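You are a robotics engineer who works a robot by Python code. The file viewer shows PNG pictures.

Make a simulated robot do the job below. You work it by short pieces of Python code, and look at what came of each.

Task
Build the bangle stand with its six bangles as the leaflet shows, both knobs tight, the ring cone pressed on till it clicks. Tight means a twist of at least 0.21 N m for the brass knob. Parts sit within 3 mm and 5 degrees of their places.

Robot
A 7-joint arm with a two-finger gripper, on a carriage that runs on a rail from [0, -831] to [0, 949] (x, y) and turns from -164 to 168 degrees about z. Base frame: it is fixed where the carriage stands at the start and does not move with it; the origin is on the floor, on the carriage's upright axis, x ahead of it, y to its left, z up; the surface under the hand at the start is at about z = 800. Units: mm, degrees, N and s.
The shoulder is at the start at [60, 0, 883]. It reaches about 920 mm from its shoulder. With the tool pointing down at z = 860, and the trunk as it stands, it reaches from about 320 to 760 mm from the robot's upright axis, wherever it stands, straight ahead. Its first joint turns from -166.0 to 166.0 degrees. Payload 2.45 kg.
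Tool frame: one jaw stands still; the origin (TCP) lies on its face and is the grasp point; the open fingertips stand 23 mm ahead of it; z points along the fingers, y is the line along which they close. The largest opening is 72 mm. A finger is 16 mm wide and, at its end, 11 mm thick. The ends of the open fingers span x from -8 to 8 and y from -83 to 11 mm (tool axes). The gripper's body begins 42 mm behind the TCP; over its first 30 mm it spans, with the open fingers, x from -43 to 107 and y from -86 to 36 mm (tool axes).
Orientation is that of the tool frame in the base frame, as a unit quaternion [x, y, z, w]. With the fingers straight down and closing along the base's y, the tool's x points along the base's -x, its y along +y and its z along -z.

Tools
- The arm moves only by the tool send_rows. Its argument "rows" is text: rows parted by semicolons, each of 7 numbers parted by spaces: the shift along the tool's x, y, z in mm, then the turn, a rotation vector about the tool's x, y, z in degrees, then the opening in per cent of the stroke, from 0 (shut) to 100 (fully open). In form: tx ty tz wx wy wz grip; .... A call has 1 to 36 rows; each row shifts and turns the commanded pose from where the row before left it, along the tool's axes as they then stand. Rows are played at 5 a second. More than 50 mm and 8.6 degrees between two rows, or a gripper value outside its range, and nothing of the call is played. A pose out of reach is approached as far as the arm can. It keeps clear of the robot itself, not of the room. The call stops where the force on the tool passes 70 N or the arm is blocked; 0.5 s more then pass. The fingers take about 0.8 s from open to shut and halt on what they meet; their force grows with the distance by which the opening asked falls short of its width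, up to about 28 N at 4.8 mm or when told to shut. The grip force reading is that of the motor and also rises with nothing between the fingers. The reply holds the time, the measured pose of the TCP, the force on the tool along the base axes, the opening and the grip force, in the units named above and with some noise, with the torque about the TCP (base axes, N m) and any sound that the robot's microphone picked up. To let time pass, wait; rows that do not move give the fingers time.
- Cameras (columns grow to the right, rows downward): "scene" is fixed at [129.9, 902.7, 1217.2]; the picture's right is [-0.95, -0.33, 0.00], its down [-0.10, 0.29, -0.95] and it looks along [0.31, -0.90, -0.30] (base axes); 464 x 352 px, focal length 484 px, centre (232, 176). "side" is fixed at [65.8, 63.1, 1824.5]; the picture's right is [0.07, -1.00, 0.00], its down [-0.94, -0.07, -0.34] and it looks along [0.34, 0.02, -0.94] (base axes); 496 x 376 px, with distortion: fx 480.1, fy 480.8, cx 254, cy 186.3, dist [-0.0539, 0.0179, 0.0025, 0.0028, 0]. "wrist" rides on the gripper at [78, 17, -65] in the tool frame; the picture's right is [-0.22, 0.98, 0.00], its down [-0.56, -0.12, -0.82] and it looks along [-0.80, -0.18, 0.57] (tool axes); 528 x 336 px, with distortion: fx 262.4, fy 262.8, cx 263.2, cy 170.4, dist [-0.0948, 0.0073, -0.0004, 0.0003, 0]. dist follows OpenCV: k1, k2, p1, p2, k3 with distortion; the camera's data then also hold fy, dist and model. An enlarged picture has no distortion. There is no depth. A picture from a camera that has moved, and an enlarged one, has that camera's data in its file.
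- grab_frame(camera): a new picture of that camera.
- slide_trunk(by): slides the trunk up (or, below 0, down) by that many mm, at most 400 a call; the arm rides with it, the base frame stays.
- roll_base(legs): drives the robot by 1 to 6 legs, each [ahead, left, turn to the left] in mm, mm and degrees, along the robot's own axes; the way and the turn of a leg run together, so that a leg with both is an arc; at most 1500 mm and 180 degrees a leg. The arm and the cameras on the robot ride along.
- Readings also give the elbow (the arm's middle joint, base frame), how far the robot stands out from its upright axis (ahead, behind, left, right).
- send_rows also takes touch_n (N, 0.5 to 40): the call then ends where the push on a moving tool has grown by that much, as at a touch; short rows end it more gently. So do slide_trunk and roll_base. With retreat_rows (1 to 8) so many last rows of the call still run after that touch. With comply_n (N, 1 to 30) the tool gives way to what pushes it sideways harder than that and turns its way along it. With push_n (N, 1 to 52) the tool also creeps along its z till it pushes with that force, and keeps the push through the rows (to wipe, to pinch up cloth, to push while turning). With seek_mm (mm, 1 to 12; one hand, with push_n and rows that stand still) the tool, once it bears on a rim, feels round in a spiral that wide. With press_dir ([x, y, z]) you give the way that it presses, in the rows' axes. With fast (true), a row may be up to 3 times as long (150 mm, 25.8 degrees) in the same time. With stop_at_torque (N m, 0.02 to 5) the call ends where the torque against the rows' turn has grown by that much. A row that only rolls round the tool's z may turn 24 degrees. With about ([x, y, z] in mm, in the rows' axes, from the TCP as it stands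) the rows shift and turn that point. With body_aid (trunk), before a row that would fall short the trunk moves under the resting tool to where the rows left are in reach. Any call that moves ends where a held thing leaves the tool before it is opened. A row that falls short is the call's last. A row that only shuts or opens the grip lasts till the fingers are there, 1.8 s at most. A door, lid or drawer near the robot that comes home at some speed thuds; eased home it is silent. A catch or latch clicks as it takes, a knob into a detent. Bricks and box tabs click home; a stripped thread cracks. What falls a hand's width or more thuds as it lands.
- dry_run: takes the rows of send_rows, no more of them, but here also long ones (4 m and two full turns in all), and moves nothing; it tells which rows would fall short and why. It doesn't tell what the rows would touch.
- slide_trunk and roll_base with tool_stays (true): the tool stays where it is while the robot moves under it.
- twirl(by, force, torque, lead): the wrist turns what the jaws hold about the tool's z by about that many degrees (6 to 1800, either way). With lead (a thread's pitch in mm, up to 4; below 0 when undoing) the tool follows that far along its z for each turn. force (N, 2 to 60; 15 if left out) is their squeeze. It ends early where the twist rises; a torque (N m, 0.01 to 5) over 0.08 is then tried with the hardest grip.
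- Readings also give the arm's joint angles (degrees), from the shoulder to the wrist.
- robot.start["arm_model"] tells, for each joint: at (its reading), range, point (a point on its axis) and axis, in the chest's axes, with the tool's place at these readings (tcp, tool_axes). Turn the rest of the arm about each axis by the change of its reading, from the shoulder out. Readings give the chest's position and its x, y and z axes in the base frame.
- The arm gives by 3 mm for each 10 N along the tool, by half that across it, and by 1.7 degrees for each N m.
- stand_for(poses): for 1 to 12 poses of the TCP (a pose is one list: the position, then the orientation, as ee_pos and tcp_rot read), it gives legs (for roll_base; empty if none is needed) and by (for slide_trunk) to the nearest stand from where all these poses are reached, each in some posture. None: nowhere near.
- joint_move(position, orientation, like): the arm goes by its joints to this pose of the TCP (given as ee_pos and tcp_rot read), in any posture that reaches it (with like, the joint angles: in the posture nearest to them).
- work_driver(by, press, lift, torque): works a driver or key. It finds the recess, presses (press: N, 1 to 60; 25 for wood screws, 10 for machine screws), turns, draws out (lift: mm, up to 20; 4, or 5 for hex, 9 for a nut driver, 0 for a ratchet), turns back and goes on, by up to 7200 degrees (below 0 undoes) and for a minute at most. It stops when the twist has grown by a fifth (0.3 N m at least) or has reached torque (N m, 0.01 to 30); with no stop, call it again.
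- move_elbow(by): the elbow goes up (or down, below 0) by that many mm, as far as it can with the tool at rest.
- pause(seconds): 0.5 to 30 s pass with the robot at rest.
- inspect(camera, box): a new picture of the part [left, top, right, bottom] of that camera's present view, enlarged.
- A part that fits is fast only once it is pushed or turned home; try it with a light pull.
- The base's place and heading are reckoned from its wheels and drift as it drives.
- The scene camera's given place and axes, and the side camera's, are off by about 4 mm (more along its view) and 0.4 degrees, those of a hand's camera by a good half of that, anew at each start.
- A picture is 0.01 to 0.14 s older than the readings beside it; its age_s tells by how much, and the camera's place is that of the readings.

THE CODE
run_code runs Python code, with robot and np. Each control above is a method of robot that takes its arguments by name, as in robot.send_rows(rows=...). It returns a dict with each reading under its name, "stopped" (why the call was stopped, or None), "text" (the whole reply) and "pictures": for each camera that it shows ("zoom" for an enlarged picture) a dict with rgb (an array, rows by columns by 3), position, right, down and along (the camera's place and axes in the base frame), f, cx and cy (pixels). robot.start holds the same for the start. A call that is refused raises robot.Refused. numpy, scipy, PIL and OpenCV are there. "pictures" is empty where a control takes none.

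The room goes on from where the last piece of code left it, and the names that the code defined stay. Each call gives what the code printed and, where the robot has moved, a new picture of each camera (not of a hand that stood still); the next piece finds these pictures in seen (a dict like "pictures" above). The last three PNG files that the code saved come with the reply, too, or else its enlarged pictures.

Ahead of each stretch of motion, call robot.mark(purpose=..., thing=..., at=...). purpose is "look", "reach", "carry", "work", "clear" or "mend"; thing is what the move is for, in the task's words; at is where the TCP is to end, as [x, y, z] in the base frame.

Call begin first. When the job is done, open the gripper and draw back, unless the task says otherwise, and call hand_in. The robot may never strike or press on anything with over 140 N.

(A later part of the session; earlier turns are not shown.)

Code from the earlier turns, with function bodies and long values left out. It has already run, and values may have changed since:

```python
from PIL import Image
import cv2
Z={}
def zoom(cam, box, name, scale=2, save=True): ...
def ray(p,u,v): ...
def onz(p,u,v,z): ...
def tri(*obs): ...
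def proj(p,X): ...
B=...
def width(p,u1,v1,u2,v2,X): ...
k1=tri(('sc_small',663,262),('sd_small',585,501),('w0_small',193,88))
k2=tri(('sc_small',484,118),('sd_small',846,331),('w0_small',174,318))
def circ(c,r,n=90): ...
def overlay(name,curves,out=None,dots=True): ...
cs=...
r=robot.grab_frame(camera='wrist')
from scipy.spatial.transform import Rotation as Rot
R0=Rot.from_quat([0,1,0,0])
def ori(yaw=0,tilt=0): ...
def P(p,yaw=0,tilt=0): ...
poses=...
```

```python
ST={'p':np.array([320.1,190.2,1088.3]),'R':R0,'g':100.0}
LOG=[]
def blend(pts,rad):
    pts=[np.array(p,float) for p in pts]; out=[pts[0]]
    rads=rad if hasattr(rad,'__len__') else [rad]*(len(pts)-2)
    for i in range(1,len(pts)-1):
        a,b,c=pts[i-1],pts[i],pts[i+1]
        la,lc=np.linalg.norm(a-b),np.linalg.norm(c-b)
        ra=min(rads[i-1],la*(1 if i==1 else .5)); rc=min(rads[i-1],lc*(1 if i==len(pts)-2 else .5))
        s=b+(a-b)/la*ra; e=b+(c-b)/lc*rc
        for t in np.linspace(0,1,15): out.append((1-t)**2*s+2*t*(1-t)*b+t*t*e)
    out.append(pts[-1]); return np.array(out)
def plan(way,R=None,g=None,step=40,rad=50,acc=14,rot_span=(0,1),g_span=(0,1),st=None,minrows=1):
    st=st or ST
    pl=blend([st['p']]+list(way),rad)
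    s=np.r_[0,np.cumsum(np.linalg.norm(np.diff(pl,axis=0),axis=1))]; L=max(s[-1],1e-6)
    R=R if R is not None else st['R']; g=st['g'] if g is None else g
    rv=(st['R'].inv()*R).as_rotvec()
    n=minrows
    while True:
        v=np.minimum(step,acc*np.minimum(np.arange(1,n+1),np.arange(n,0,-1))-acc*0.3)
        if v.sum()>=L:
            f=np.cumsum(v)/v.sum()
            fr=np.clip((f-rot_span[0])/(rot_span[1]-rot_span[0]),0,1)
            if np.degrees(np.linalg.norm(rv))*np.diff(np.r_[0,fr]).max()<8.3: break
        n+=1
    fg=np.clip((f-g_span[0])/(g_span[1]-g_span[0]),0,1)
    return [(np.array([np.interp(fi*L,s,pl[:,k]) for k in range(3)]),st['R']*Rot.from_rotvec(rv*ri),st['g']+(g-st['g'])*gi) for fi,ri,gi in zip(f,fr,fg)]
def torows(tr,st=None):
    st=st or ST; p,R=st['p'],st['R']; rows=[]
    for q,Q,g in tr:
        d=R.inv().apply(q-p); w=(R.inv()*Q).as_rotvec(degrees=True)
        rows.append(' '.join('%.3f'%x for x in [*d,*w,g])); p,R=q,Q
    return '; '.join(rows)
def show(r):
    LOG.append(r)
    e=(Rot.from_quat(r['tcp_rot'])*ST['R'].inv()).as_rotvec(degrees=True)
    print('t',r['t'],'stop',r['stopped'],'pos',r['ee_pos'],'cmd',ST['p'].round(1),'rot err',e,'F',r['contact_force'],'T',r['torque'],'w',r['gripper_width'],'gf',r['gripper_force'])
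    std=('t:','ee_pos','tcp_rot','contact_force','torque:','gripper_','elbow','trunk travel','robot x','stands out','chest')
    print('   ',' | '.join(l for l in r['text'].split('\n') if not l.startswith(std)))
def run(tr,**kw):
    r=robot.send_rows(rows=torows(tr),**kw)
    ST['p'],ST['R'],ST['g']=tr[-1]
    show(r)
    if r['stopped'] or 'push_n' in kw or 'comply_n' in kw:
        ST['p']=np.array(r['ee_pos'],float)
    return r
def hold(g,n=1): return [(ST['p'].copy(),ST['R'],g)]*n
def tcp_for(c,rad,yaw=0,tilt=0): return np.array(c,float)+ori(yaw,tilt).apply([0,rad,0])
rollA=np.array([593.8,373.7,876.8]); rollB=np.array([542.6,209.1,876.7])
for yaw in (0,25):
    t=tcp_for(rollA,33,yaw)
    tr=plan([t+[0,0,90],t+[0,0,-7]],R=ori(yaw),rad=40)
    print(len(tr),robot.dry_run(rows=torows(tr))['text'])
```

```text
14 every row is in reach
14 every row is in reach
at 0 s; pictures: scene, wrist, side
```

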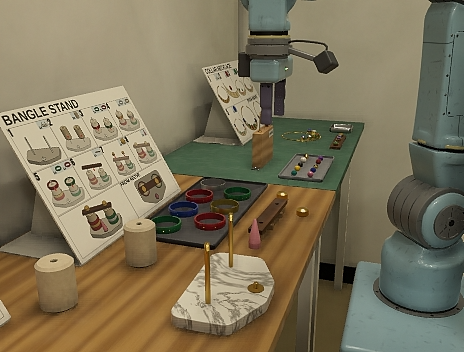

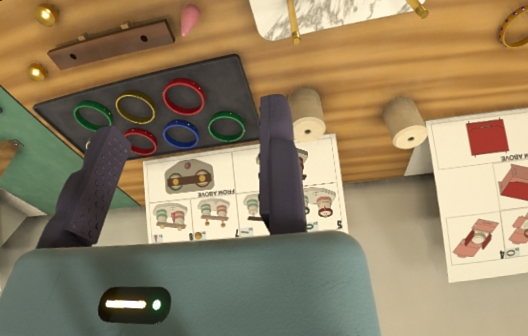

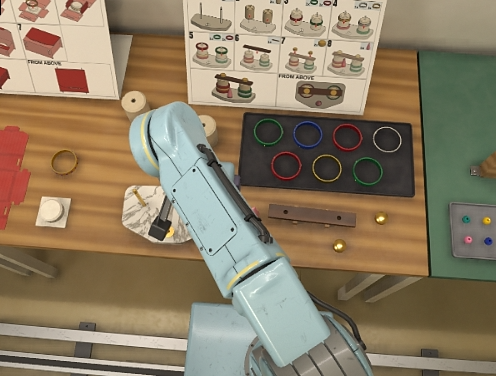

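```python
SZ={'wrist':(528,336),'scene':(464,352),'side':(496,376)}
def mosaic(cam,name,box=None,k=3):
    """stitch enlarged tiles into one undistorted picture"""
    W,H=SZ[cam]; box=box or [0,0,W,H]
    tw,th=W/k,H/k
    nx=max(1,int(np.ceil((box[2]-box[0]-tw)/(tw*0.9)))+1); ny=max(1,int(np.ceil((box[3]-box[1]-th)/(th*0.9)))+1)
    T=[]
    for y in np.linspace(box[1],max(box[1],box[3]-th),ny):
        for x in np.linspace(box[0],max(box[0],box[2]-tw),nx):
            T.append(robot.inspect(camera=cam,box=[int(x),int(y),min(W,int(x+tw)),min(H,int(y+th))])['pictures']['zoom'])
    f=max(t['f'] for t in T)
    x0=min(-t['cx']/t['f'] for t in T); x1=max((t['rgb'].shape[1]-t['cx'])/t['f'] for t in T)
    y0=min(-t['cy']/t['f'] for t in T); y1=max((t['rgb'].shape[0]-t['cy'])/t['f'] for t in T)
    w,h=int((x1-x0)*f),int((y1-y0)*f); cx,cy=-x0*f,-y0*f
    acc=np.zeros((h,w,3),np.float32); wt=np.zeros((h,w),np.float32)
    for t in T:
        s=f/t['f']; M=np.array([[s,0,(0.5-t['cx'])*s+cx-0.5],[0,s,(0.5-t['cy'])*s+cy-0.5]])
        hh,ww=t['rgb'].shape[:2]
        m=np.minimum.outer(np.minimum(np.arange(hh),np.arange(hh)[::-1]),np.minimum(np.arange(ww),np.arange(ww)[::-1])).astype(np.float32)
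        m=cv2.warpAffine(m,M,(w,h)); acc+=cv2.warpAffine(t['rgb'].astype(np.float32),M,(w,h),flags=cv2.INTER_CUBIC,borderMode=cv2.BORDER_REPLICATE)*m[...,None]; wt+=m
    p={k_:T[0][k_] for k_ in('position','right','down','along')}
    p.update(rgb=np.clip(acc/np.maximum(wt,1e-6)[...,None],0,255).astype(np.uint8),f=f,cx=cx,cy=cy,scale=1,cam=cam)
    Z[name]=p; return p
mosaic('wrist','W0',[0,0,528,290],3)
mosaic('scene','SC0',[0,80,330,345],5)
mosaic('side','SD0',[100,0,430,270],5)
robot.mark(purpose='reach',thing='roll',at=list(tcp_for(rollB,29)+[0,0,-7]))
t=tcp_for(rollB,32)
r=run(plan([t+[0,0,90],t+[0,0,38]],rad=50))
Image.fromarray(Z['W0']['rgb']).save('W0.png')
```

```text
t 2.5 stop None pos [542.6, 240.7, 914.4] cmd [542.6 241.1 914.7] rot err [0. 0. 0.] F [-0.3, -0.7, 0.3] T [0.01, 0.02, -0.02] w 72.1 gf 0.1
    joint angles: [-27.9, 29.9, -2.0, 88.3, -19.1, 72.9, 5.3] | joints allow a turn about the tool's z of: [270.0, -200.0]
at 2 s; pictures: scene, wrist, side, W0.png
```

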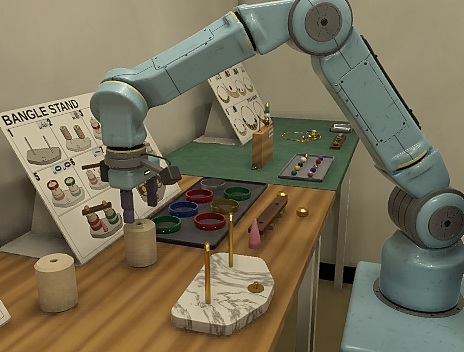

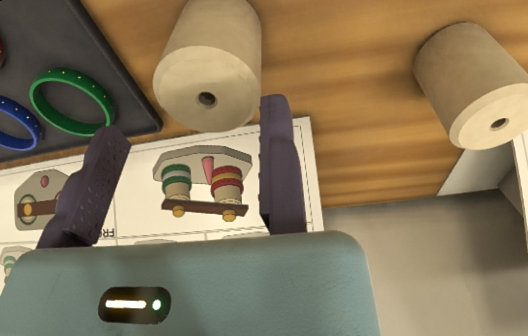

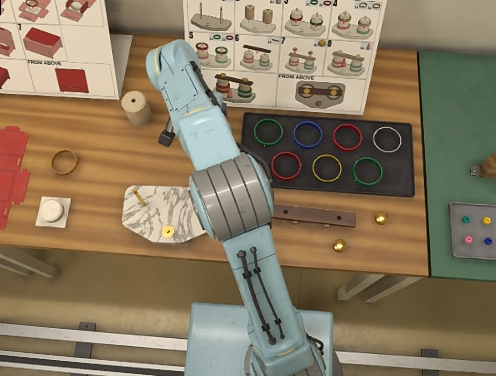

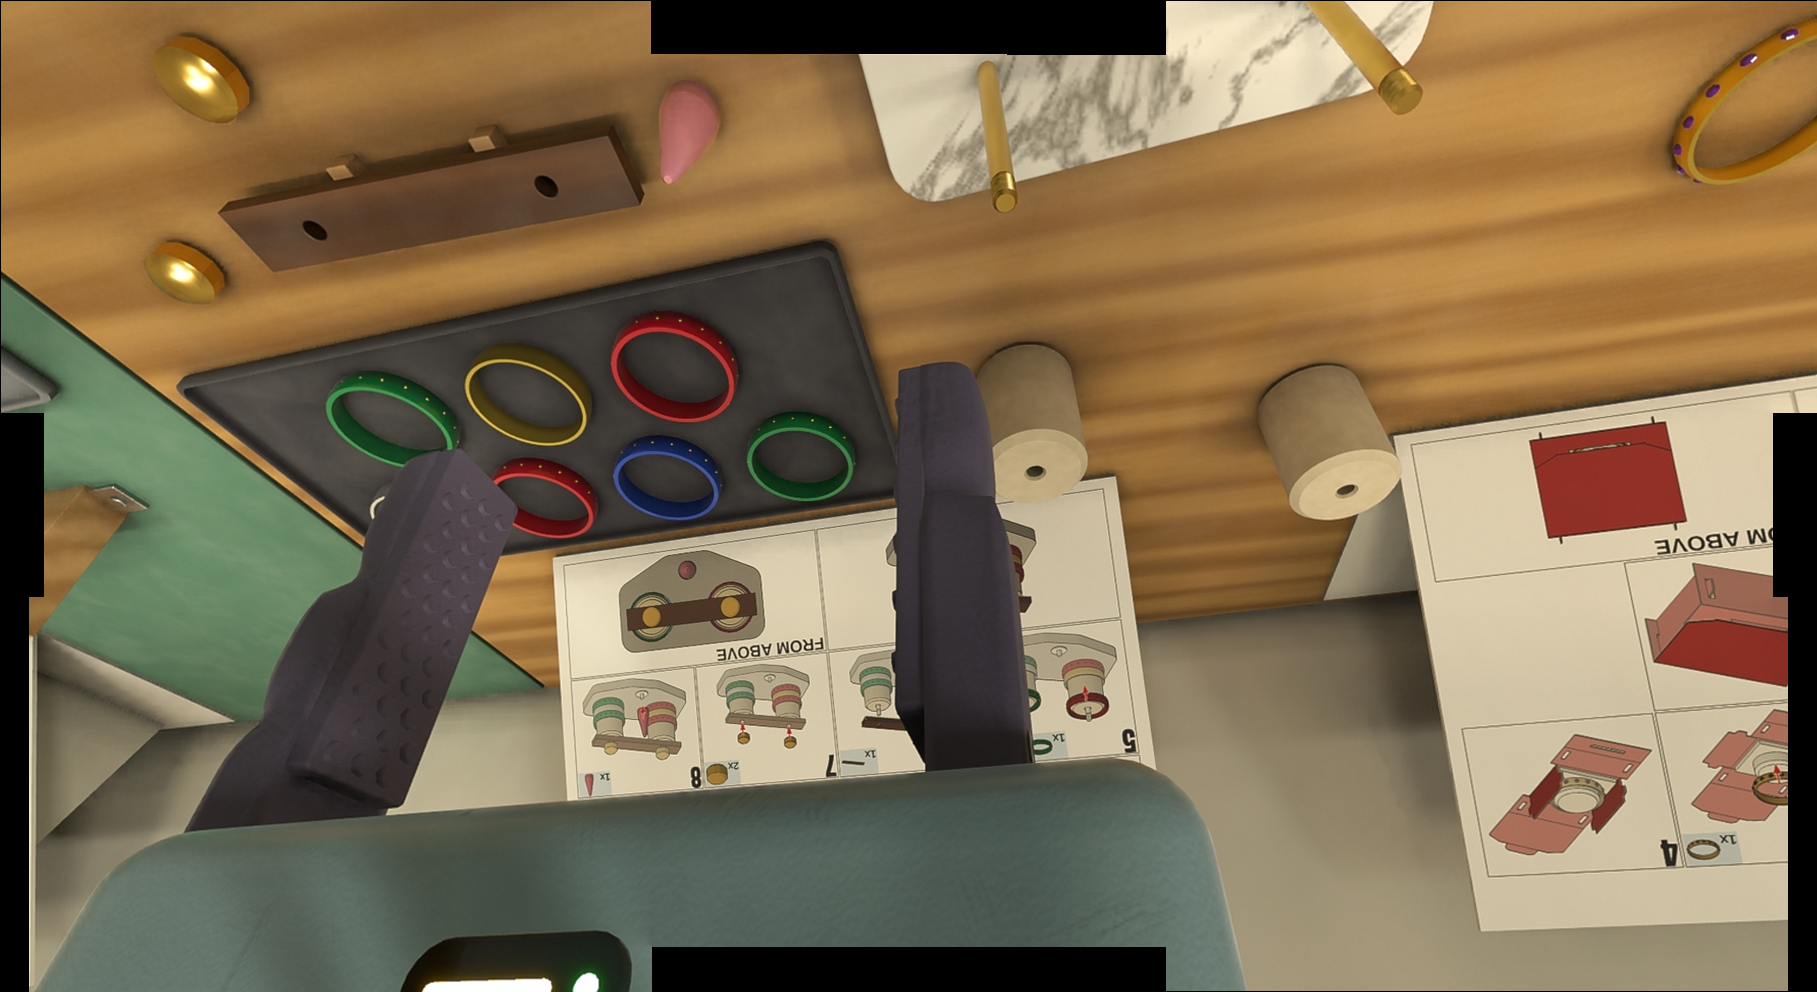

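```python
mosaic('wrist','W1',[0,0,528,290],3)
mosaic('side','SD1',[100,0,430,270],5)
print(Z['W0']['position'],Z['W1']['position'],Z['W1']['right'],r['tcp_rot'],r['chest position'],r['robot x, y, heading'])
def line(a,b,n=15): return np.linspace(np.array(a,float),np.array(b,float),n)
def fingers(p,R,w):
    cs=[]
    for y in (0,-w):
        cs+=[line([8,y,23],[-8,y,23],8),line([8,y,23],[8,y,-30]),line([-8,y,23],[-8,y,-30])]
    return [p+R.apply(c) for c in cs]
cs=fingers(ST['p'],ST['R'],72)+[circ(rollB+[0,0,-3],28),circ(rollB,5.6,20),circ(rollA+[0,0,-3],28),circ(rollA,5.6,20),circ([564.8,65.7,819.5],33.5)]
overlay('W1',cs)
zoom('scene',[100,180,180,240],'sc_f1',save=False); overlay('sc_f1',cs)
zoom('side',[118,180,212,250],'sd_base1')
```

```text
[ 242.1  207.3 1153.2] [464.7 258.3 979.9] [0.22 0.98 0.  ] [0.0, 1.0, 0.0, 0.0] [0.4, -0.4, 882.8] [-2.2, 2.4, 0.4]
at 2 s; pictures: W1_o.png, sc_f1_o.png, sd_base1.png
```

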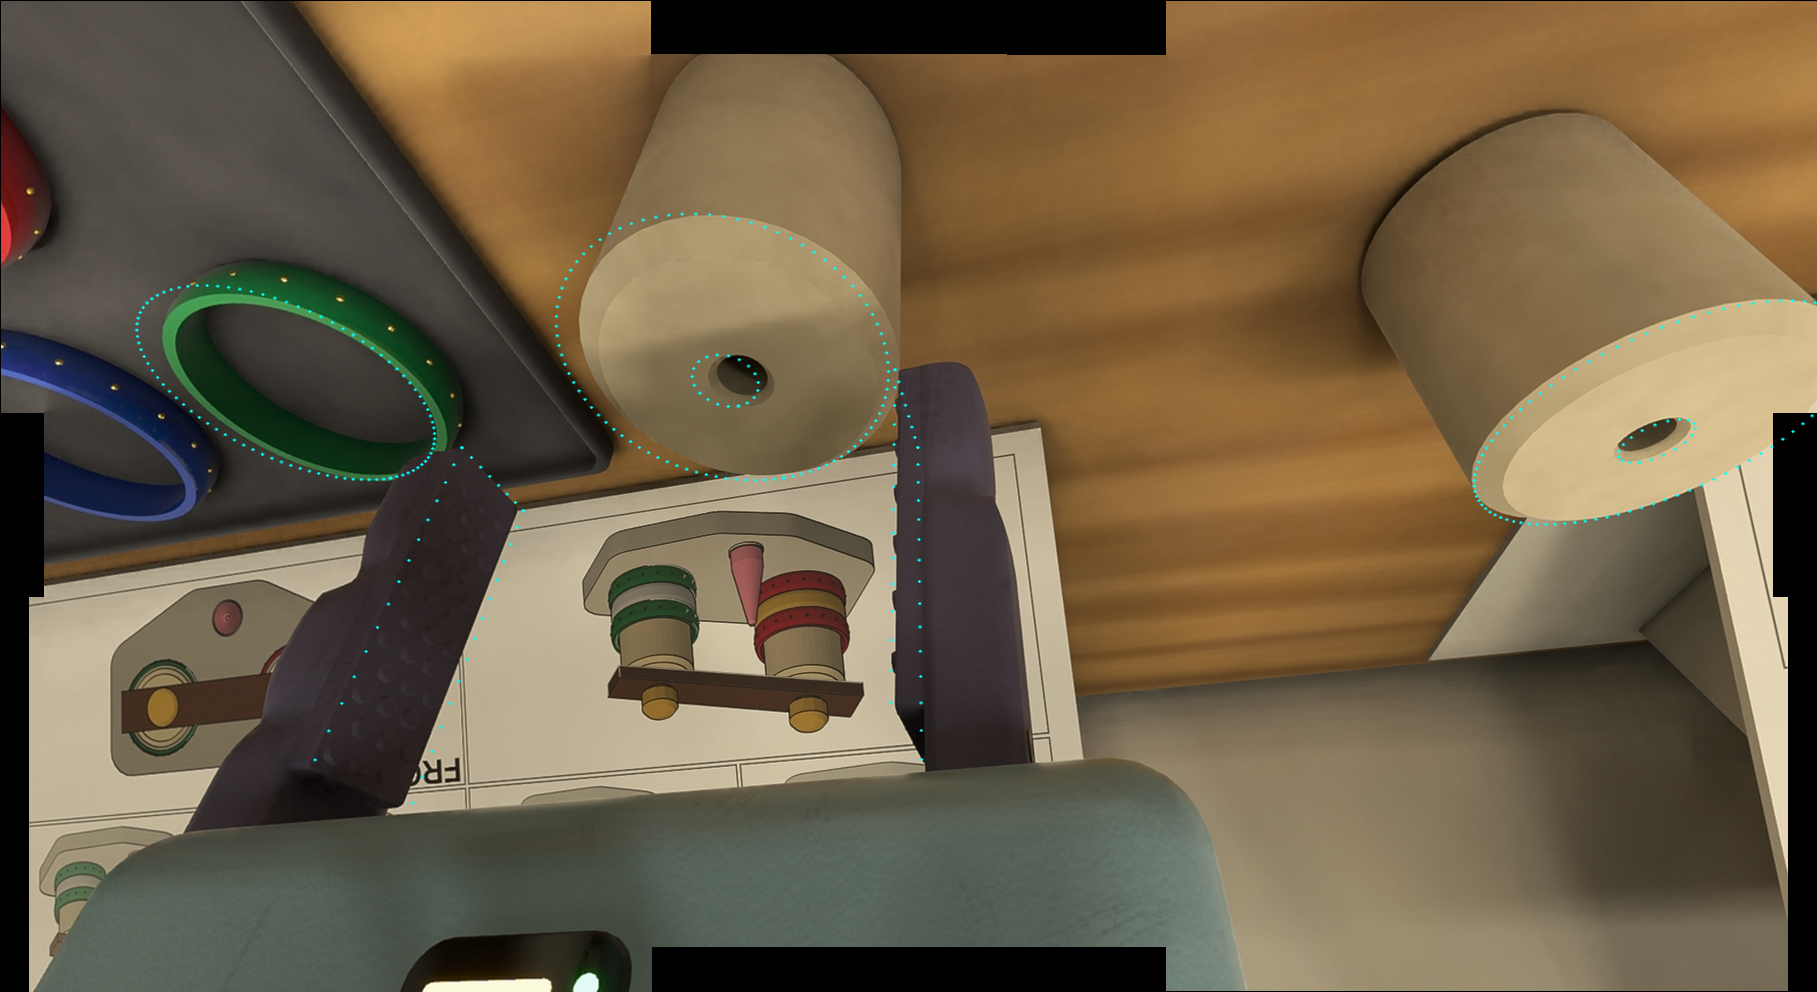

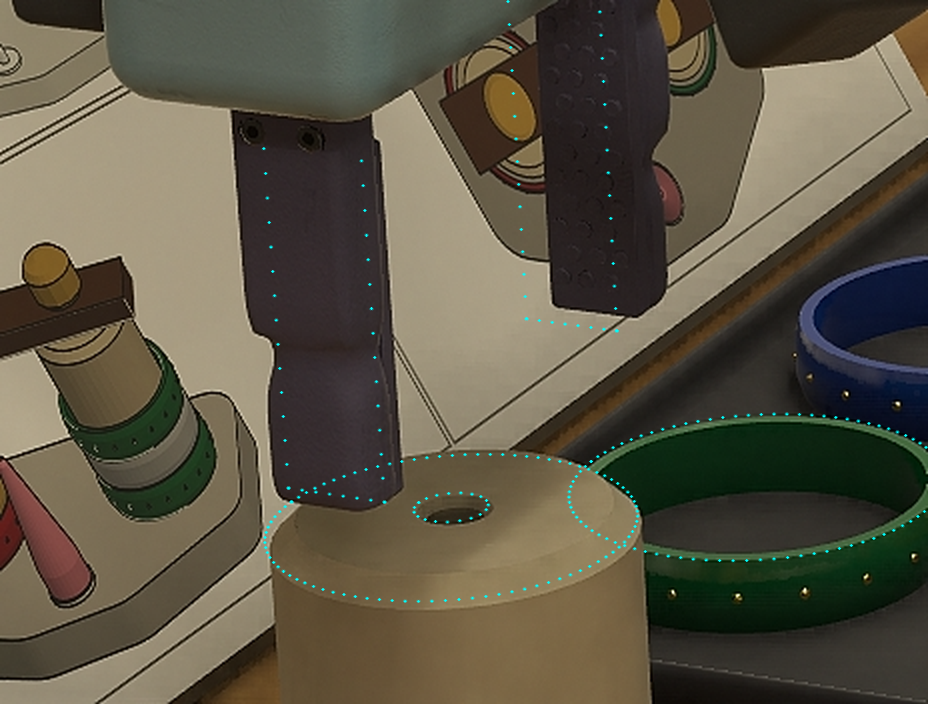

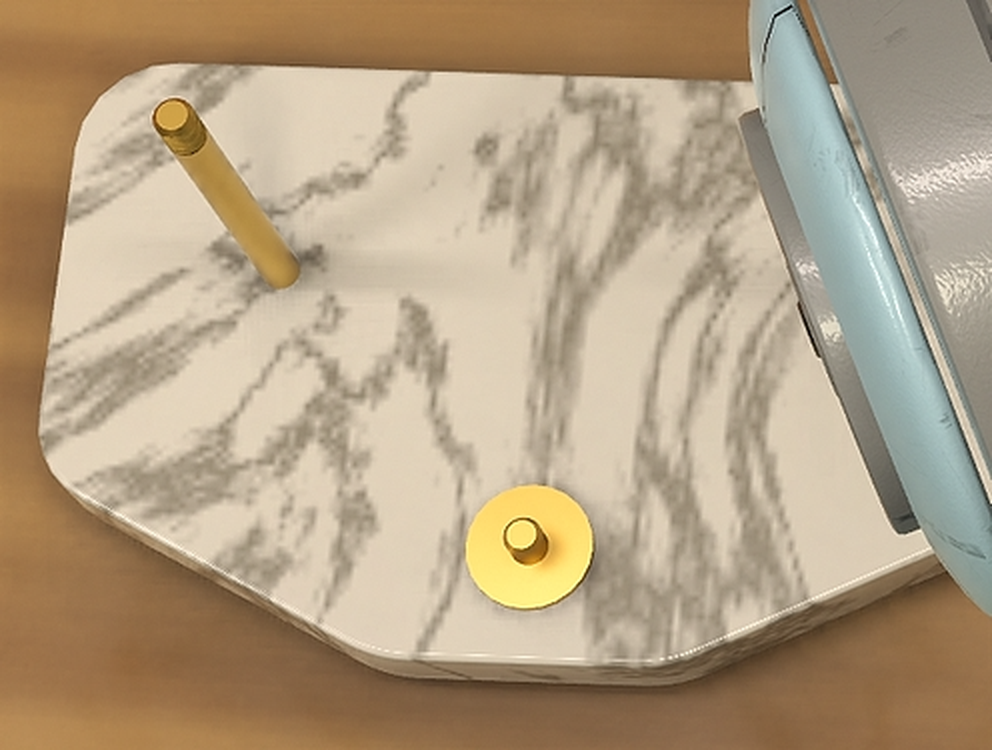

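```python
from scipy.optimize import least_squares, minimize
from scipy.ndimage import map_coordinates, gaussian_filter
def sample(img,uv): return map_coordinates(img,[uv[...,1]-.5,uv[...,0]-.5],order=1,mode='nearest')
def ringfit(name,c,rad=31.5,rng=7):
    p=Z[name]; im=gaussian_filter(p['rgb'].astype(float).max(2),1.0); s=p['scale']
    def sc(x):
        uv=proj(p,circ(np.array(c)+[x[0],x[1],0],rad+x[2],120))/s
        ok=(uv[:,0]>2)&(uv[:,0]<im.shape[1]-2)&(uv[:,1]>2)&(uv[:,1]<im.shape[0]-2)
        v=sample(im,uv)-0.5*(sample(im,proj(p,circ(np.array(c)+[x[0],x[1],0],rad+x[2]+2.5,120))/s)+sample(im,proj(p,circ(np.array(c)+[x[0],x[1],0],rad+x[2]-2.5,120))/s))
        return -np.sum(v*ok)/120
    g=[(sc([a,b,0]),a,b) for a in np.arange(-rng,rng+.1,1) for b in np.arange(-rng,rng+.1,1)]
    _,a,b=min(g); res=minimize(sc,[a,b,0],method='Nelder-Mead',options=dict(initial_simplex=np.array([a,b,0])+np.r_[np.zeros((1,3)),np.eye(3)*.5]))
    return np.array(c)+[res.x[0],res.x[1],0],rad+res.x[2],-res.fun
BC={k:tri(*o)[0] for k,o in B.items()}
PO={}
for k,c in BC.items():
    PO[k]=[]
    for n in ['SD0','SC0','W0','W1']:
        if n=='W1' and k not in('G1',): continue
        if n=='W0' and k=='Si': continue
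        cc,rr,s=ringfit(n,c); print(k,n,cc,round(rr,2),round(s,1)); PO[k].append((n,*proj(n,cc)))
def crops(items,name,half=30,k=4,cols=6):
    T=[]
    for lab,n,u,v in items:
        p=Z[n]; s=p['scale']; u/=s; v/=s
        M=np.array([[k,0,(0.5-u+half)*k-.5],[0,k,(0.5-v+half)*k-.5]],float)
        t=cv2.warpAffine(p['rgb'],M,(2*half*k,2*half*k),flags=cv2.INTER_CUBIC)
        t=(255*(t/255.)**0.7).astype(np.uint8)
        c=half*k
        for d in range(-half//10*10,half+1,10):
            cv2.line(t,(c+d*k,0),(c+d*k,5),(0,255,255),1); cv2.line(t,(0,c+d*k),(5,c+d*k),(0,255,255),1)
        cv2.drawMarker(t,(c,c),(0,255,255),cv2.MARKER_CROSS,9,1)
        cv2.putText(t,lab+' '+n,(8,20),0,0.45,(255,255,0),1); T.append(t)
    while len(T)%cols: T.append(0*T[0])
    Image.fromarray(np.vstack([np.hstack(T[i:i+cols]) for i in range(0,len(T),cols)])).save(name+'.png')
PO.update({
'rollA':[('sc_rolls',213,340),('W0',1347,490),('sd_base',335,93),('W1',1654,439)],
'rollB':[('sc_rolls',734,114),('W0',1035,472),('W1',741,380)],
'postL':[('sc_base',352,207),('W0',1403,97),('sd_base1',173,115)],
'postR':[('sc_base',468,64),('W0',1005,202)],
'peg':[('sc_base',589.5,400),('sd_base1',522,535)],
'disc':[('sc_base',589.5,427),('sd_base1',529.5,546)],
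'holeL':[('sc_small',297,375),('W0',546,186.5),('sd_small',251,294)],
'holeR':[('sc_small',437,210.5),('W0',315,230.5),('sd_small',581,331)],
'leaf1':[('sc_rolls',391,328),('W0',1106,489),('W1',1014,455),('sd_base',594,95)],
})
crops([(k,*o) for k in PO if k not in BC for o in PO[k]],'c',cols=7)
crops([('mv+','W1',457,448),('mv-','W1',518,510),('fx+','W1',899,369),('mvb-','W1',403,805),('mv-','sc_f1',552,305),('mv+','sc_f1',640,317),('fx+','sc_f1',403,492)],'d',cols=4,k=6)
```

```text
G1 SD0 [566.12  65.52 819.8 ] 31.76 75.9
G1 SC0 [564.18  66.65 819.8 ] 31.45 48.5
G1 W0 [568.04  65.95 819.8 ] 31.69 57.9
G1 W1 [566.57  69.81 819.8 ] 31.3 61.8
Bl SD0 [566.22 -26.52 819.2 ] 31.78 99.7
Bl SC0 [564.62 -25.96 819.2 ] 31.57 63.3
Bl W0 [568.35 -26.02 819.2 ] 31.76 61.0
R2 SD0 [ 566.03 -118.56  819.2 ] 31.81 122.6
R2 SC0 [ 564.37 -117.39  819.2 ] 31.61 62.7
R2 W0 [ 568.22 -117.91  819.2 ] 31.75 54.3
Si SD0 [ 566.09 -210.7   818.8 ] 31.39 158.7
Si SC0 [ 564.49 -209.66  818.8 ] 31.36 44.5
R1 SD0 [484.63  19.63 818.6 ] 31.8 137.5
R1 SC0 [483.54  18.12 818.6 ] 31.66 74.9
R1 W0 [486.84  19.87 818.6 ] 31.72 92.4
Go SD0 [484.59 -72.48 818.3 ] 31.41 170.5
Go SC0 [483.55 -74.17 818.3 ] 31.33 60.8
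Go W0 [486.8  -72.21 818.3 ] 31.4 107.4
G2 SD0 [ 484.24 -164.64  818.4 ] 31.81 87.0
G2 SC0 [ 483.25 -165.66  818.4 ] 31.67 34.5
G2 W0 [ 486.34 -164.05  818.4 ] 31.68 47.0
at 2 s; pictures: c.png, d.png
```

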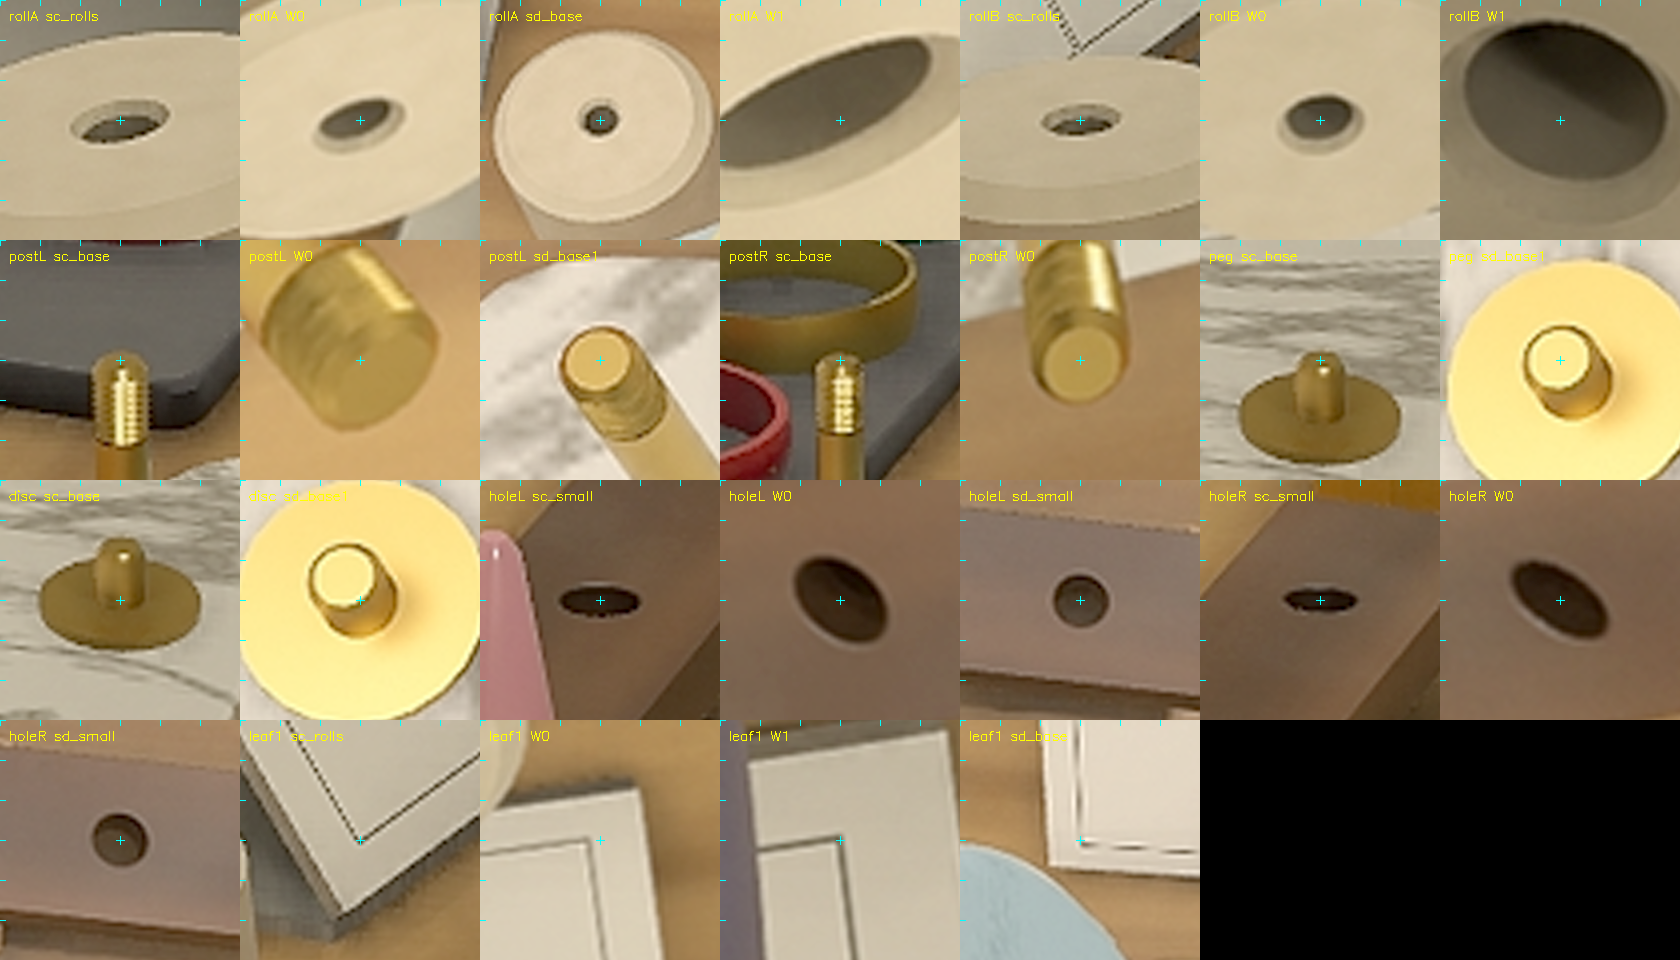

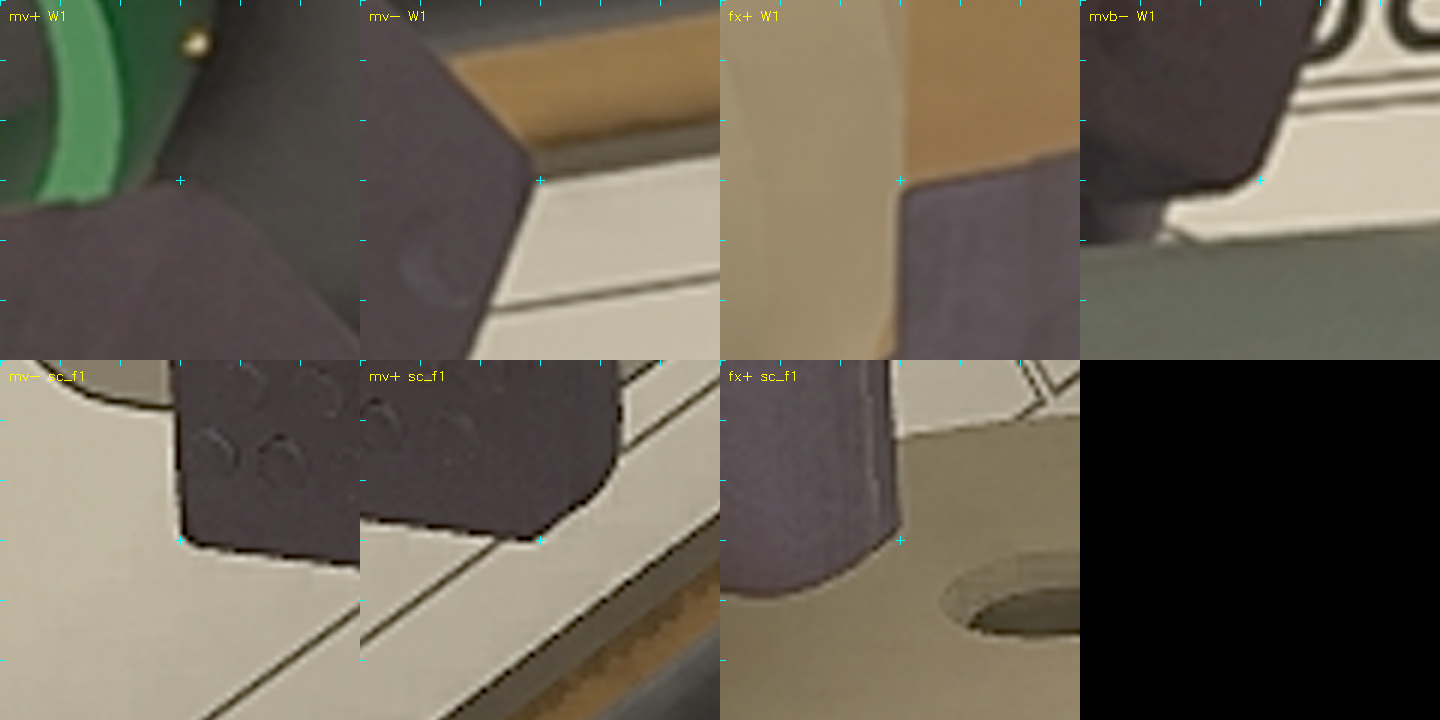

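```python
def camR(p):
    M=np.stack([p['right'],p['down'],p['along']],1); U,_,V=np.linalg.svd(M); return U@V
CT=np.array([78.07,17.43,-65.0]); CR=R0.as_matrix().T@camR(Z['W0'])
def toolpose(n):
    p=Z[n]; Rt=camR(p)@CR.T; return p['position']-Rt@CT,Rt
PO['rollA'][1]=('W0',1346.8,491.2); PO['rollB'][1]=('W0',1035.2,473); PO['rollA'][3]=('W1',1654,439.3)
PO['postL']=[('sc_base',352,207),('W0',1404.5,98.5),('sd_base1',171.5,115.5)]
PO['postR']=[('sc_base',467.5,64),('W0',1005.3,203)]
PO['peg']=[('sc_base',589.5,399.5),('sd_base1',520.8,534)]
PO['disc']=[('sc_base',589.5,427.5),('sd_base1',529.5,546)]
PO['leaf1']=[('sc_rolls',391,328),('W0',1103.3,489),('W1',1014,454.3),('sd_base',594.5,97)]
# finger corners: (picture, wrist picture giving the tool pose, sx, y, u, v)
FO=[('W1','W1',1,-72,458,447.5),('W1','W1',-1,-72,518,508.5),('W1','W1',1,0,899,370.3),('sc_f1','W1',-1,-72,552,306),('sc_f1','W1',1,-72,639.5,317.5),('sc_f1','W1',1,0,403,488)]
CAL={c:np.zeros(6) for c in SZ}; PT={}
def cam(n,cal=None,d=None):
    p=Z[n]; c=(cal or CAL)[p['cam']]; Rc=camR(p)
    pos=p['position']+Rc@c[3:]; Rc=Rc@Rot.from_rotvec(np.radians(c[:3])).as_matrix()
    if d is not None: pos=pos+d[3:]; Rc=Rot.from_rotvec(np.radians(d[:3])).as_matrix()@Rc
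    q=dict(p); q.update(position=pos,right=Rc[:,0],down=Rc[:,1],along=Rc[:,2]); return q
EXTRA=[]
def ba(verbose=True):
    keys=[k for k in PO if len(PO[k])>1]; wn=sorted({o[0] for k in keys for o in PO[k] if Z[o[0]]['cam']=='wrist'})
    x0=np.r_[np.concatenate([CAL[c] for c in SZ]),7.8,23,np.zeros(6*len(wn)),np.concatenate([PT.get(k,tri(*PO[k])[0]) for k in keys])]
    def un(x):
        return {c:x[6*i:6*i+6] for i,c in enumerate(SZ)},x[18:20],{n:x[20+6*i:26+6*i] for i,n in enumerate(wn)},dict(zip(keys,x[20+6*len(wn):].reshape(-1,3)))
    def res(x,lab=False):
        cal,fg,dw,pts=un(x); C={}; out=[];L=[]
        def g(n):
            if n not in C: C[n]=cam(n,cal,dw.get(n))
            return C[n]
        for k in keys:
            for n,u,v in PO[k]: out.append((proj(g(n),pts[k])-[u,v])/Z[n]['scale']/(0.7 if Z[n]['cam']=='wrist' else .4)); L.append((k,n))
        for n,w,sx,y,u,v in FO:
            t,Rt=toolpose(w); c=cam(n,cal)
            out.append((proj(c,t+Rt@[sx*fg[0],y,fg[1]])-[u,v])/Z[n]['scale']/1.2); L.append(('fing',n))
        if lab: return list(zip(L,out))
        out+=[cal['scene']/[.4,.4,.4,4,4,6],cal['side']/[.4,.4,.4,4,4,6],cal['wrist']/[.25,.25,.25,2.2,2.2,3],(fg-[7.8,23])/[.3,.4]]
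        out+=[d/[.03,.03,.03,.2,.2,.2] for d in dw.values()]
        zs=np.array([pts[k][2] for k in BC]); out.append((zs-zs.mean())/.15)
        out.append(np.array([pts['postL'][2]-pts['postR'][2],pts['rollA'][2]-pts['rollB'][2],pts['holeL'][2]-pts['holeR'][2]])/.1)
        out+=[np.atleast_1d(f(pts)) for f in EXTRA]
        return np.concatenate(out)
    s=least_squares(res,x0,loss='soft_l1',f_scale=2); cal,fg,dw,pts=un(s.x)
    sd=un(np.sqrt(np.diag(np.linalg.inv(s.jac.T@s.jac))))[3]
    CAL.update(cal); PT.update(pts)
    if verbose:
        print('cost',s.cost,len(s.fun),cal,fg,dw)
        for k in keys: print(k,pts[k],sd[k])
        print([(l,e.round(1)) for l,e in res(s.x,True) if np.abs(e).max()>2])
ba()
print(np.linalg.norm(PT['postL']-PT['postR']),np.linalg.norm(PT['holeL']-PT['holeR']))
```

```text
cost 18.69563383754805 148 {'wrist': array([ 0.23,  0.15, -0.18, -0.59,  0.44,  1.61]), 'scene': array([ 0.14, -0.3 ,  0.1 ,  0.94,  4.74,  2.11]), 'side': array([ 0.28, -0.19, -0.32,  4.49,  3.29,  5.86])} [ 7.61 22.92] {'W0': array([0.01, 0.  , 0.01, 0.08, 0.05, 0.05]), 'W1': array([-0.02, -0.01, -0.01, -0.01, -0.13,  0.24])}
G1 [569.73  65.72 816.46] [0.45 0.58 0.59]
Bl [570.07 -26.21 816.44] [0.59 0.67 0.6 ]
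R2 [ 570.37 -118.09  816.44] [0.73 0.8  0.61]
Si [ 570.72 -209.91  816.41] [0.89 0.94 0.62]
R1 [487.95  19.45 816.4 ] [0.47 0.61 0.59]
Go [488.26 -72.41 816.39] [0.6  0.73 0.6 ]
G2 [ 488.48 -164.32  816.39] [0.75 0.87 0.61]
rollA [596.17 374.72 873.76] [0.48 0.47 0.55]
rollB [545.75 209.97 873.75] [0.36 0.39 0.55]
postL [368.81 324.53 915.49] [0.48 0.46 0.58]
postR [374.14 209.59 915.53] [0.39 0.41 0.58]
peg [313.79 264.44 829.72] [0.45 0.55 0.67]
disc [313.87 264.39 819.66] [0.45 0.56 0.67]
holeL [376.66  15.08 820.15] [0.47 0.66 0.64]
holeR [ 372.11 -100.65  820.13] [0.61 0.84 0.64]
leaf1 [638.65 253.69 810.91] [0.5  0.48 0.63]
[]
115.06585026006151 115.81831750063735
at 2 s; pictures: none, as the robot has not moved
```

```python
c=PT['rollB']
t=tcp_for(c,28.4)+[0,0,-7]
robot.mark(purpose='reach',thing='roll',at=t.tolist())
tr=plan([tcp_for(c,30.5)+[0,0,24],t],step=20,acc=10,rad=10)
r=run(tr+[(t,R0,0)])
mosaic('wrist','W2',[0,0,528,290],3)
def ov(name,cs):
    Z['_']=cam(name); overlay('_',cs,name+'_o')
tp,Rt=toolpose('W2'); print(tp)
ov('W2',[circ(c+[0,0,-3.5],28),circ(c,5.6,20),circ(PT['rollA'],5.6,20),circ(PT['G1'],31.8)])
zoom('scene',[100,205,190,275],'sc_f2',save=False); ov('sc_f2',[circ(c+[0,0,-3.5],28),circ(c+[0,0,-70.5],28)]+fingers(tp,R0,56))
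```

```text
t 4.8 stop None pos [546.8, 239.0, 867.1] cmd [545.8 238.4 866.8] rot err [0. 0. 0.] F [-0.3, 0.3, 0.2] T [0.02, 0.01, 0.0] w 54.7 gf 27.7
    joint angles: [-27.4, 33.1, -1.8, 91.7, -16.4, 64.7, 7.5] | joints allow a turn about the tool's z of: [270.0, -210.0]
[547.86 237.45 867.07]
at 5 s; pictures: scene, wrist, side, W2_o.png, sc_f2_o.png
```

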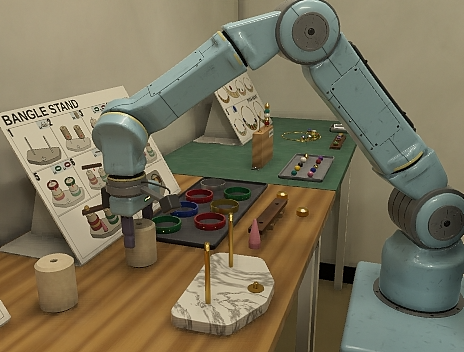

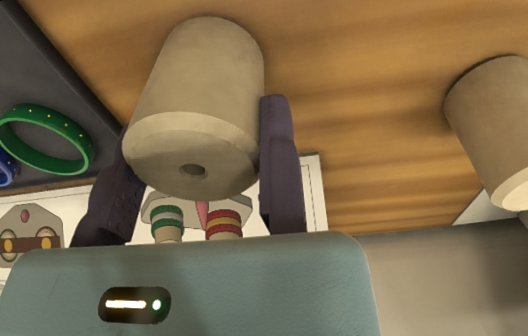

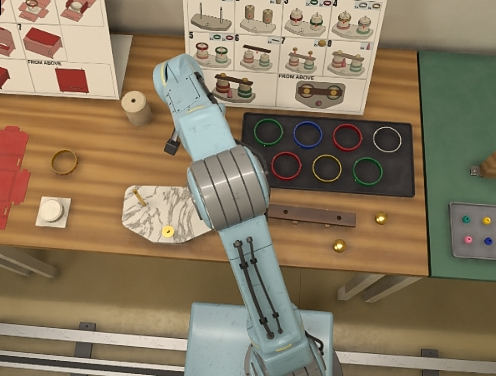

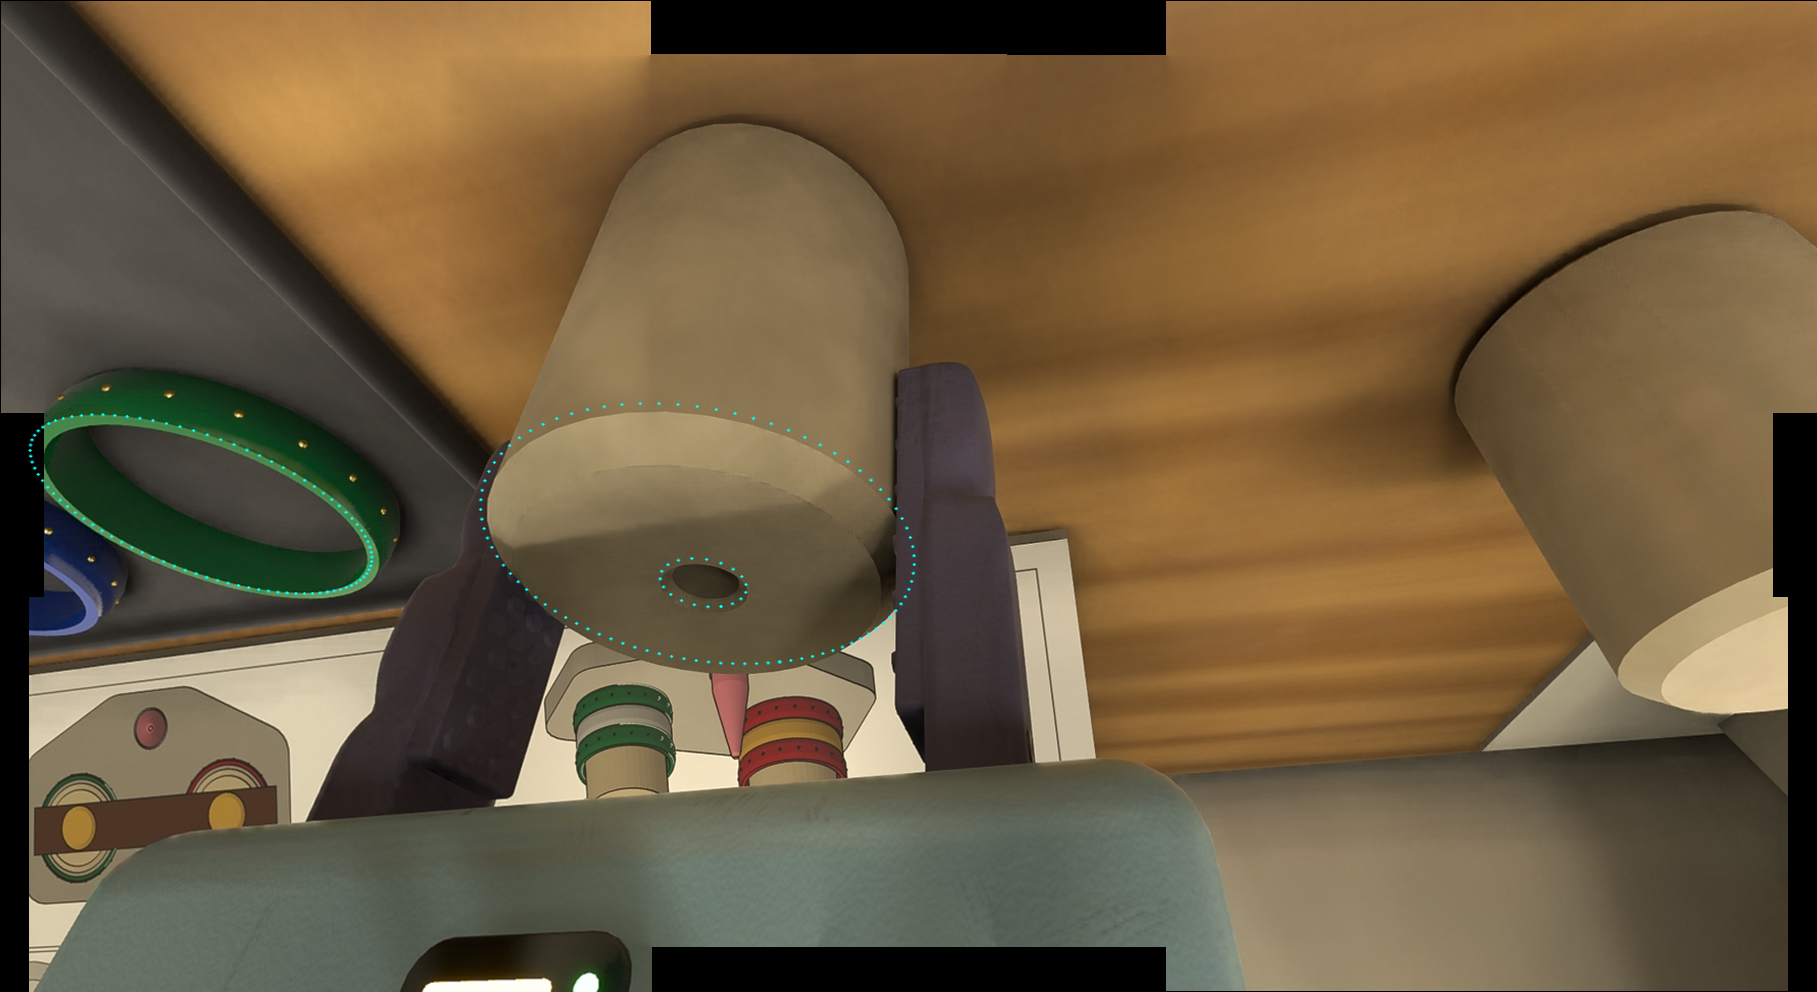

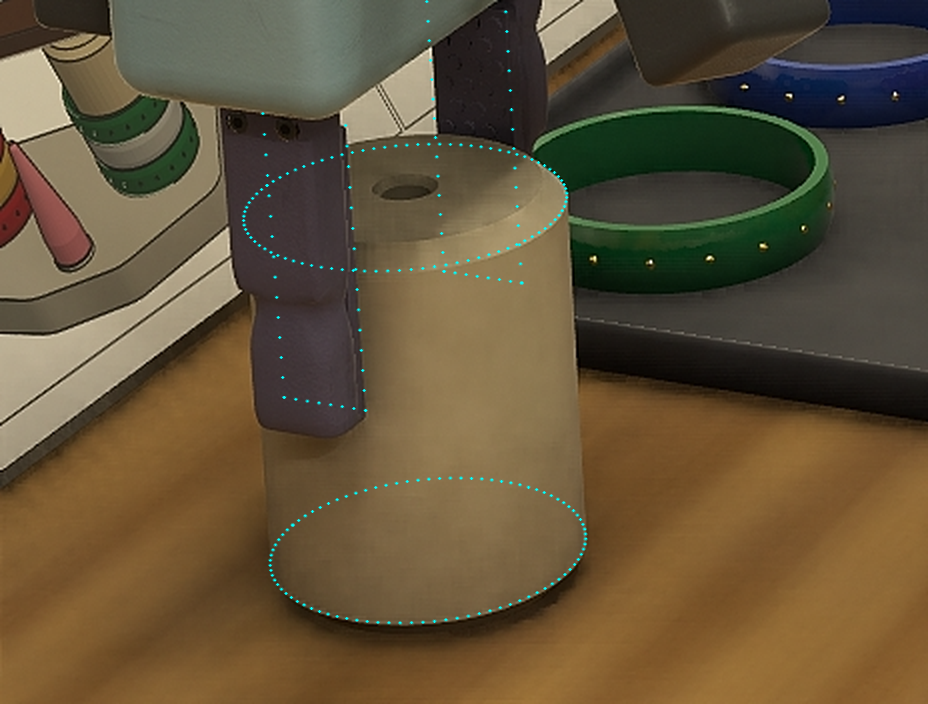

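```python
np.set_printoptions(suppress=True,precision=4)
print(r['text'])
for p in (r['pictures']['wrist'],seen['wrist'],Z['W2'],robot.grab_frame(camera='wrist')['pictures']['wrist'],robot.grab_frame(camera='wrist')['pictures']['wrist'],LOG[0]['pictures']['wrist']):
    print(p['position'],p['right'],p['along'],p.get('age_s'))
np.set_printoptions(suppress=True,precision=2)
```

```text
t: 4.8
ee_pos: [546.8, 239.0, 867.1]
tcp_rot: [0.0, 1.0, 0.0, 0.0]
contact_force: [-0.3, 0.3, 0.2]
torque: [0.02, 0.01, 0.0]
gripper_width: 54.7
gripper_force: 27.7
joint angles: [-27.4, 33.1, -1.8, 91.7, -16.4, 64.7, 7.5]
elbow: [286.7, 114.3, 1203.9]
joints allow a turn about the tool's z of: [270.0, -210.0]
trunk travel left (down, up): [-366.0, 224.0]
robot x, y, heading: [-2.2, 2.4, 0.4]
stands out: [603.0, 228.0, 1159.0, 1041.0]
chest position: [0.4, -0.4, 882.7]
chest axes: [[1.0, 0.0, 0.0], [0.0, 1.0, 0.0], [0.0, 0.0, 1.0]]
Traceback (most recent call last):
  File "code16", line 3, in <module>
    for p in (r['pictures']['wrist'],seen['wrist'],Z['W2'],robot.grab_frame(camera='wrist')['pictures']['wrist'],robot.grab_frame(camera='wrist')['pictures']['wrist'],LOG[0]['pictures']['wrist']):
              ~~~~~~~~~~~~~^^^^^^^^^
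KeyError: 'wrist'
at 5 s; pictures: none, as the robot has not moved
```

```python
for p in (seen['wrist'],Z['W2'],robot.grab_frame(camera='wrist')['pictures']['wrist'],robot.grab_frame(camera='wrist')['pictures']['wrist'],Z['W1']):
    print(p['position'],p['right'],p['along'],p.get('age_s'))
print((Rot.from_matrix(toolpose('W2')[1])*R0.inv()).as_rotvec(degrees=True))
np.set_printoptions(suppress=True,precision=2)
```

```text
[469.9 254.9 932.2] [ 0.2181  0.9759 -0.0004] [ 0.7997 -0.179  -0.5731] 0.026
[469.9 254.9 932.2] [ 0.2181  0.9759 -0.0004] [ 0.7997 -0.179  -0.5731] None
[469.9 254.9 932.2] [ 0.2181  0.9759 -0.0004] [ 0.7997 -0.179  -0.5731] 0.026
[469.9 254.9 932.2] [ 0.2181  0.9759 -0.0004] [ 0.7997 -0.179  -0.5731] 0.026
[464.7 258.3 979.9] [0.2173 0.9761 0.0005] [ 0.7996 -0.1777 -0.5735] None
[-0.0042  0.0976 -0.0103]
at 5 s; pictures: none, as the robot has not moved
```

```python
off=np.array([-1.5,-27.5,0])
t=PT['postR']-off+[0,0,67+10]
robot.mark(purpose='carry',thing='roll',at=[t[0],t[1],886.0])
p=ST['p']
r=run(plan([[p[0],p[1],1020],[t[0],t[1],1020],t],rad=[110,40]))
mosaic('wrist','W3',[0,0,528,290],3)
tp,Rt=toolpose('W3'); print(tp,(Rot.from_matrix(Rt)*R0.inv()).as_rotvec(degrees=True))
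def post(k): 
    c=PT[k]; return [circ(c,2.8,14),circ([c[0],c[1],819],4,16),circ([c[0],c[1],870],4,16)]
def rollm(c): return [circ(c,5.6,20),circ(c+[0,0,-4],28),circ(c+[0,0,-70],28),circ(c+[0,0,-74],4.5,16)]
cs=rollm(tp+off+[0,0,7])+post('postR')+post('postL')+[circ(PT['disc'],13,40)]
ov('W3',cs)
zoom('scene',[190,155,275,225],'sc_f3',save=False); ov('sc_f3',cs+fingers(tp,R0,55))
```

```text
t 7.2 stop None pos [376.4, 237.1, 992.2] cmd [375.6 237.1 992.5] rot err [0. 0. 0.] F [0.6, 0.2, -0.7] T [-0.01, -0.01, 0.02] w 54.7 gf 27.9
    joint angles: [-35.7, 6.9, 1.3, 109.0, -21.4, 75.5, 15.9] | joints allow a turn about the tool's z of: [160.0, -190.0]
[376.54 236.17 991.64] [-0.    0.12  0.  ]
at 7 s; pictures: scene, wrist, side, W3_o.png, sc_f3_o.png
```

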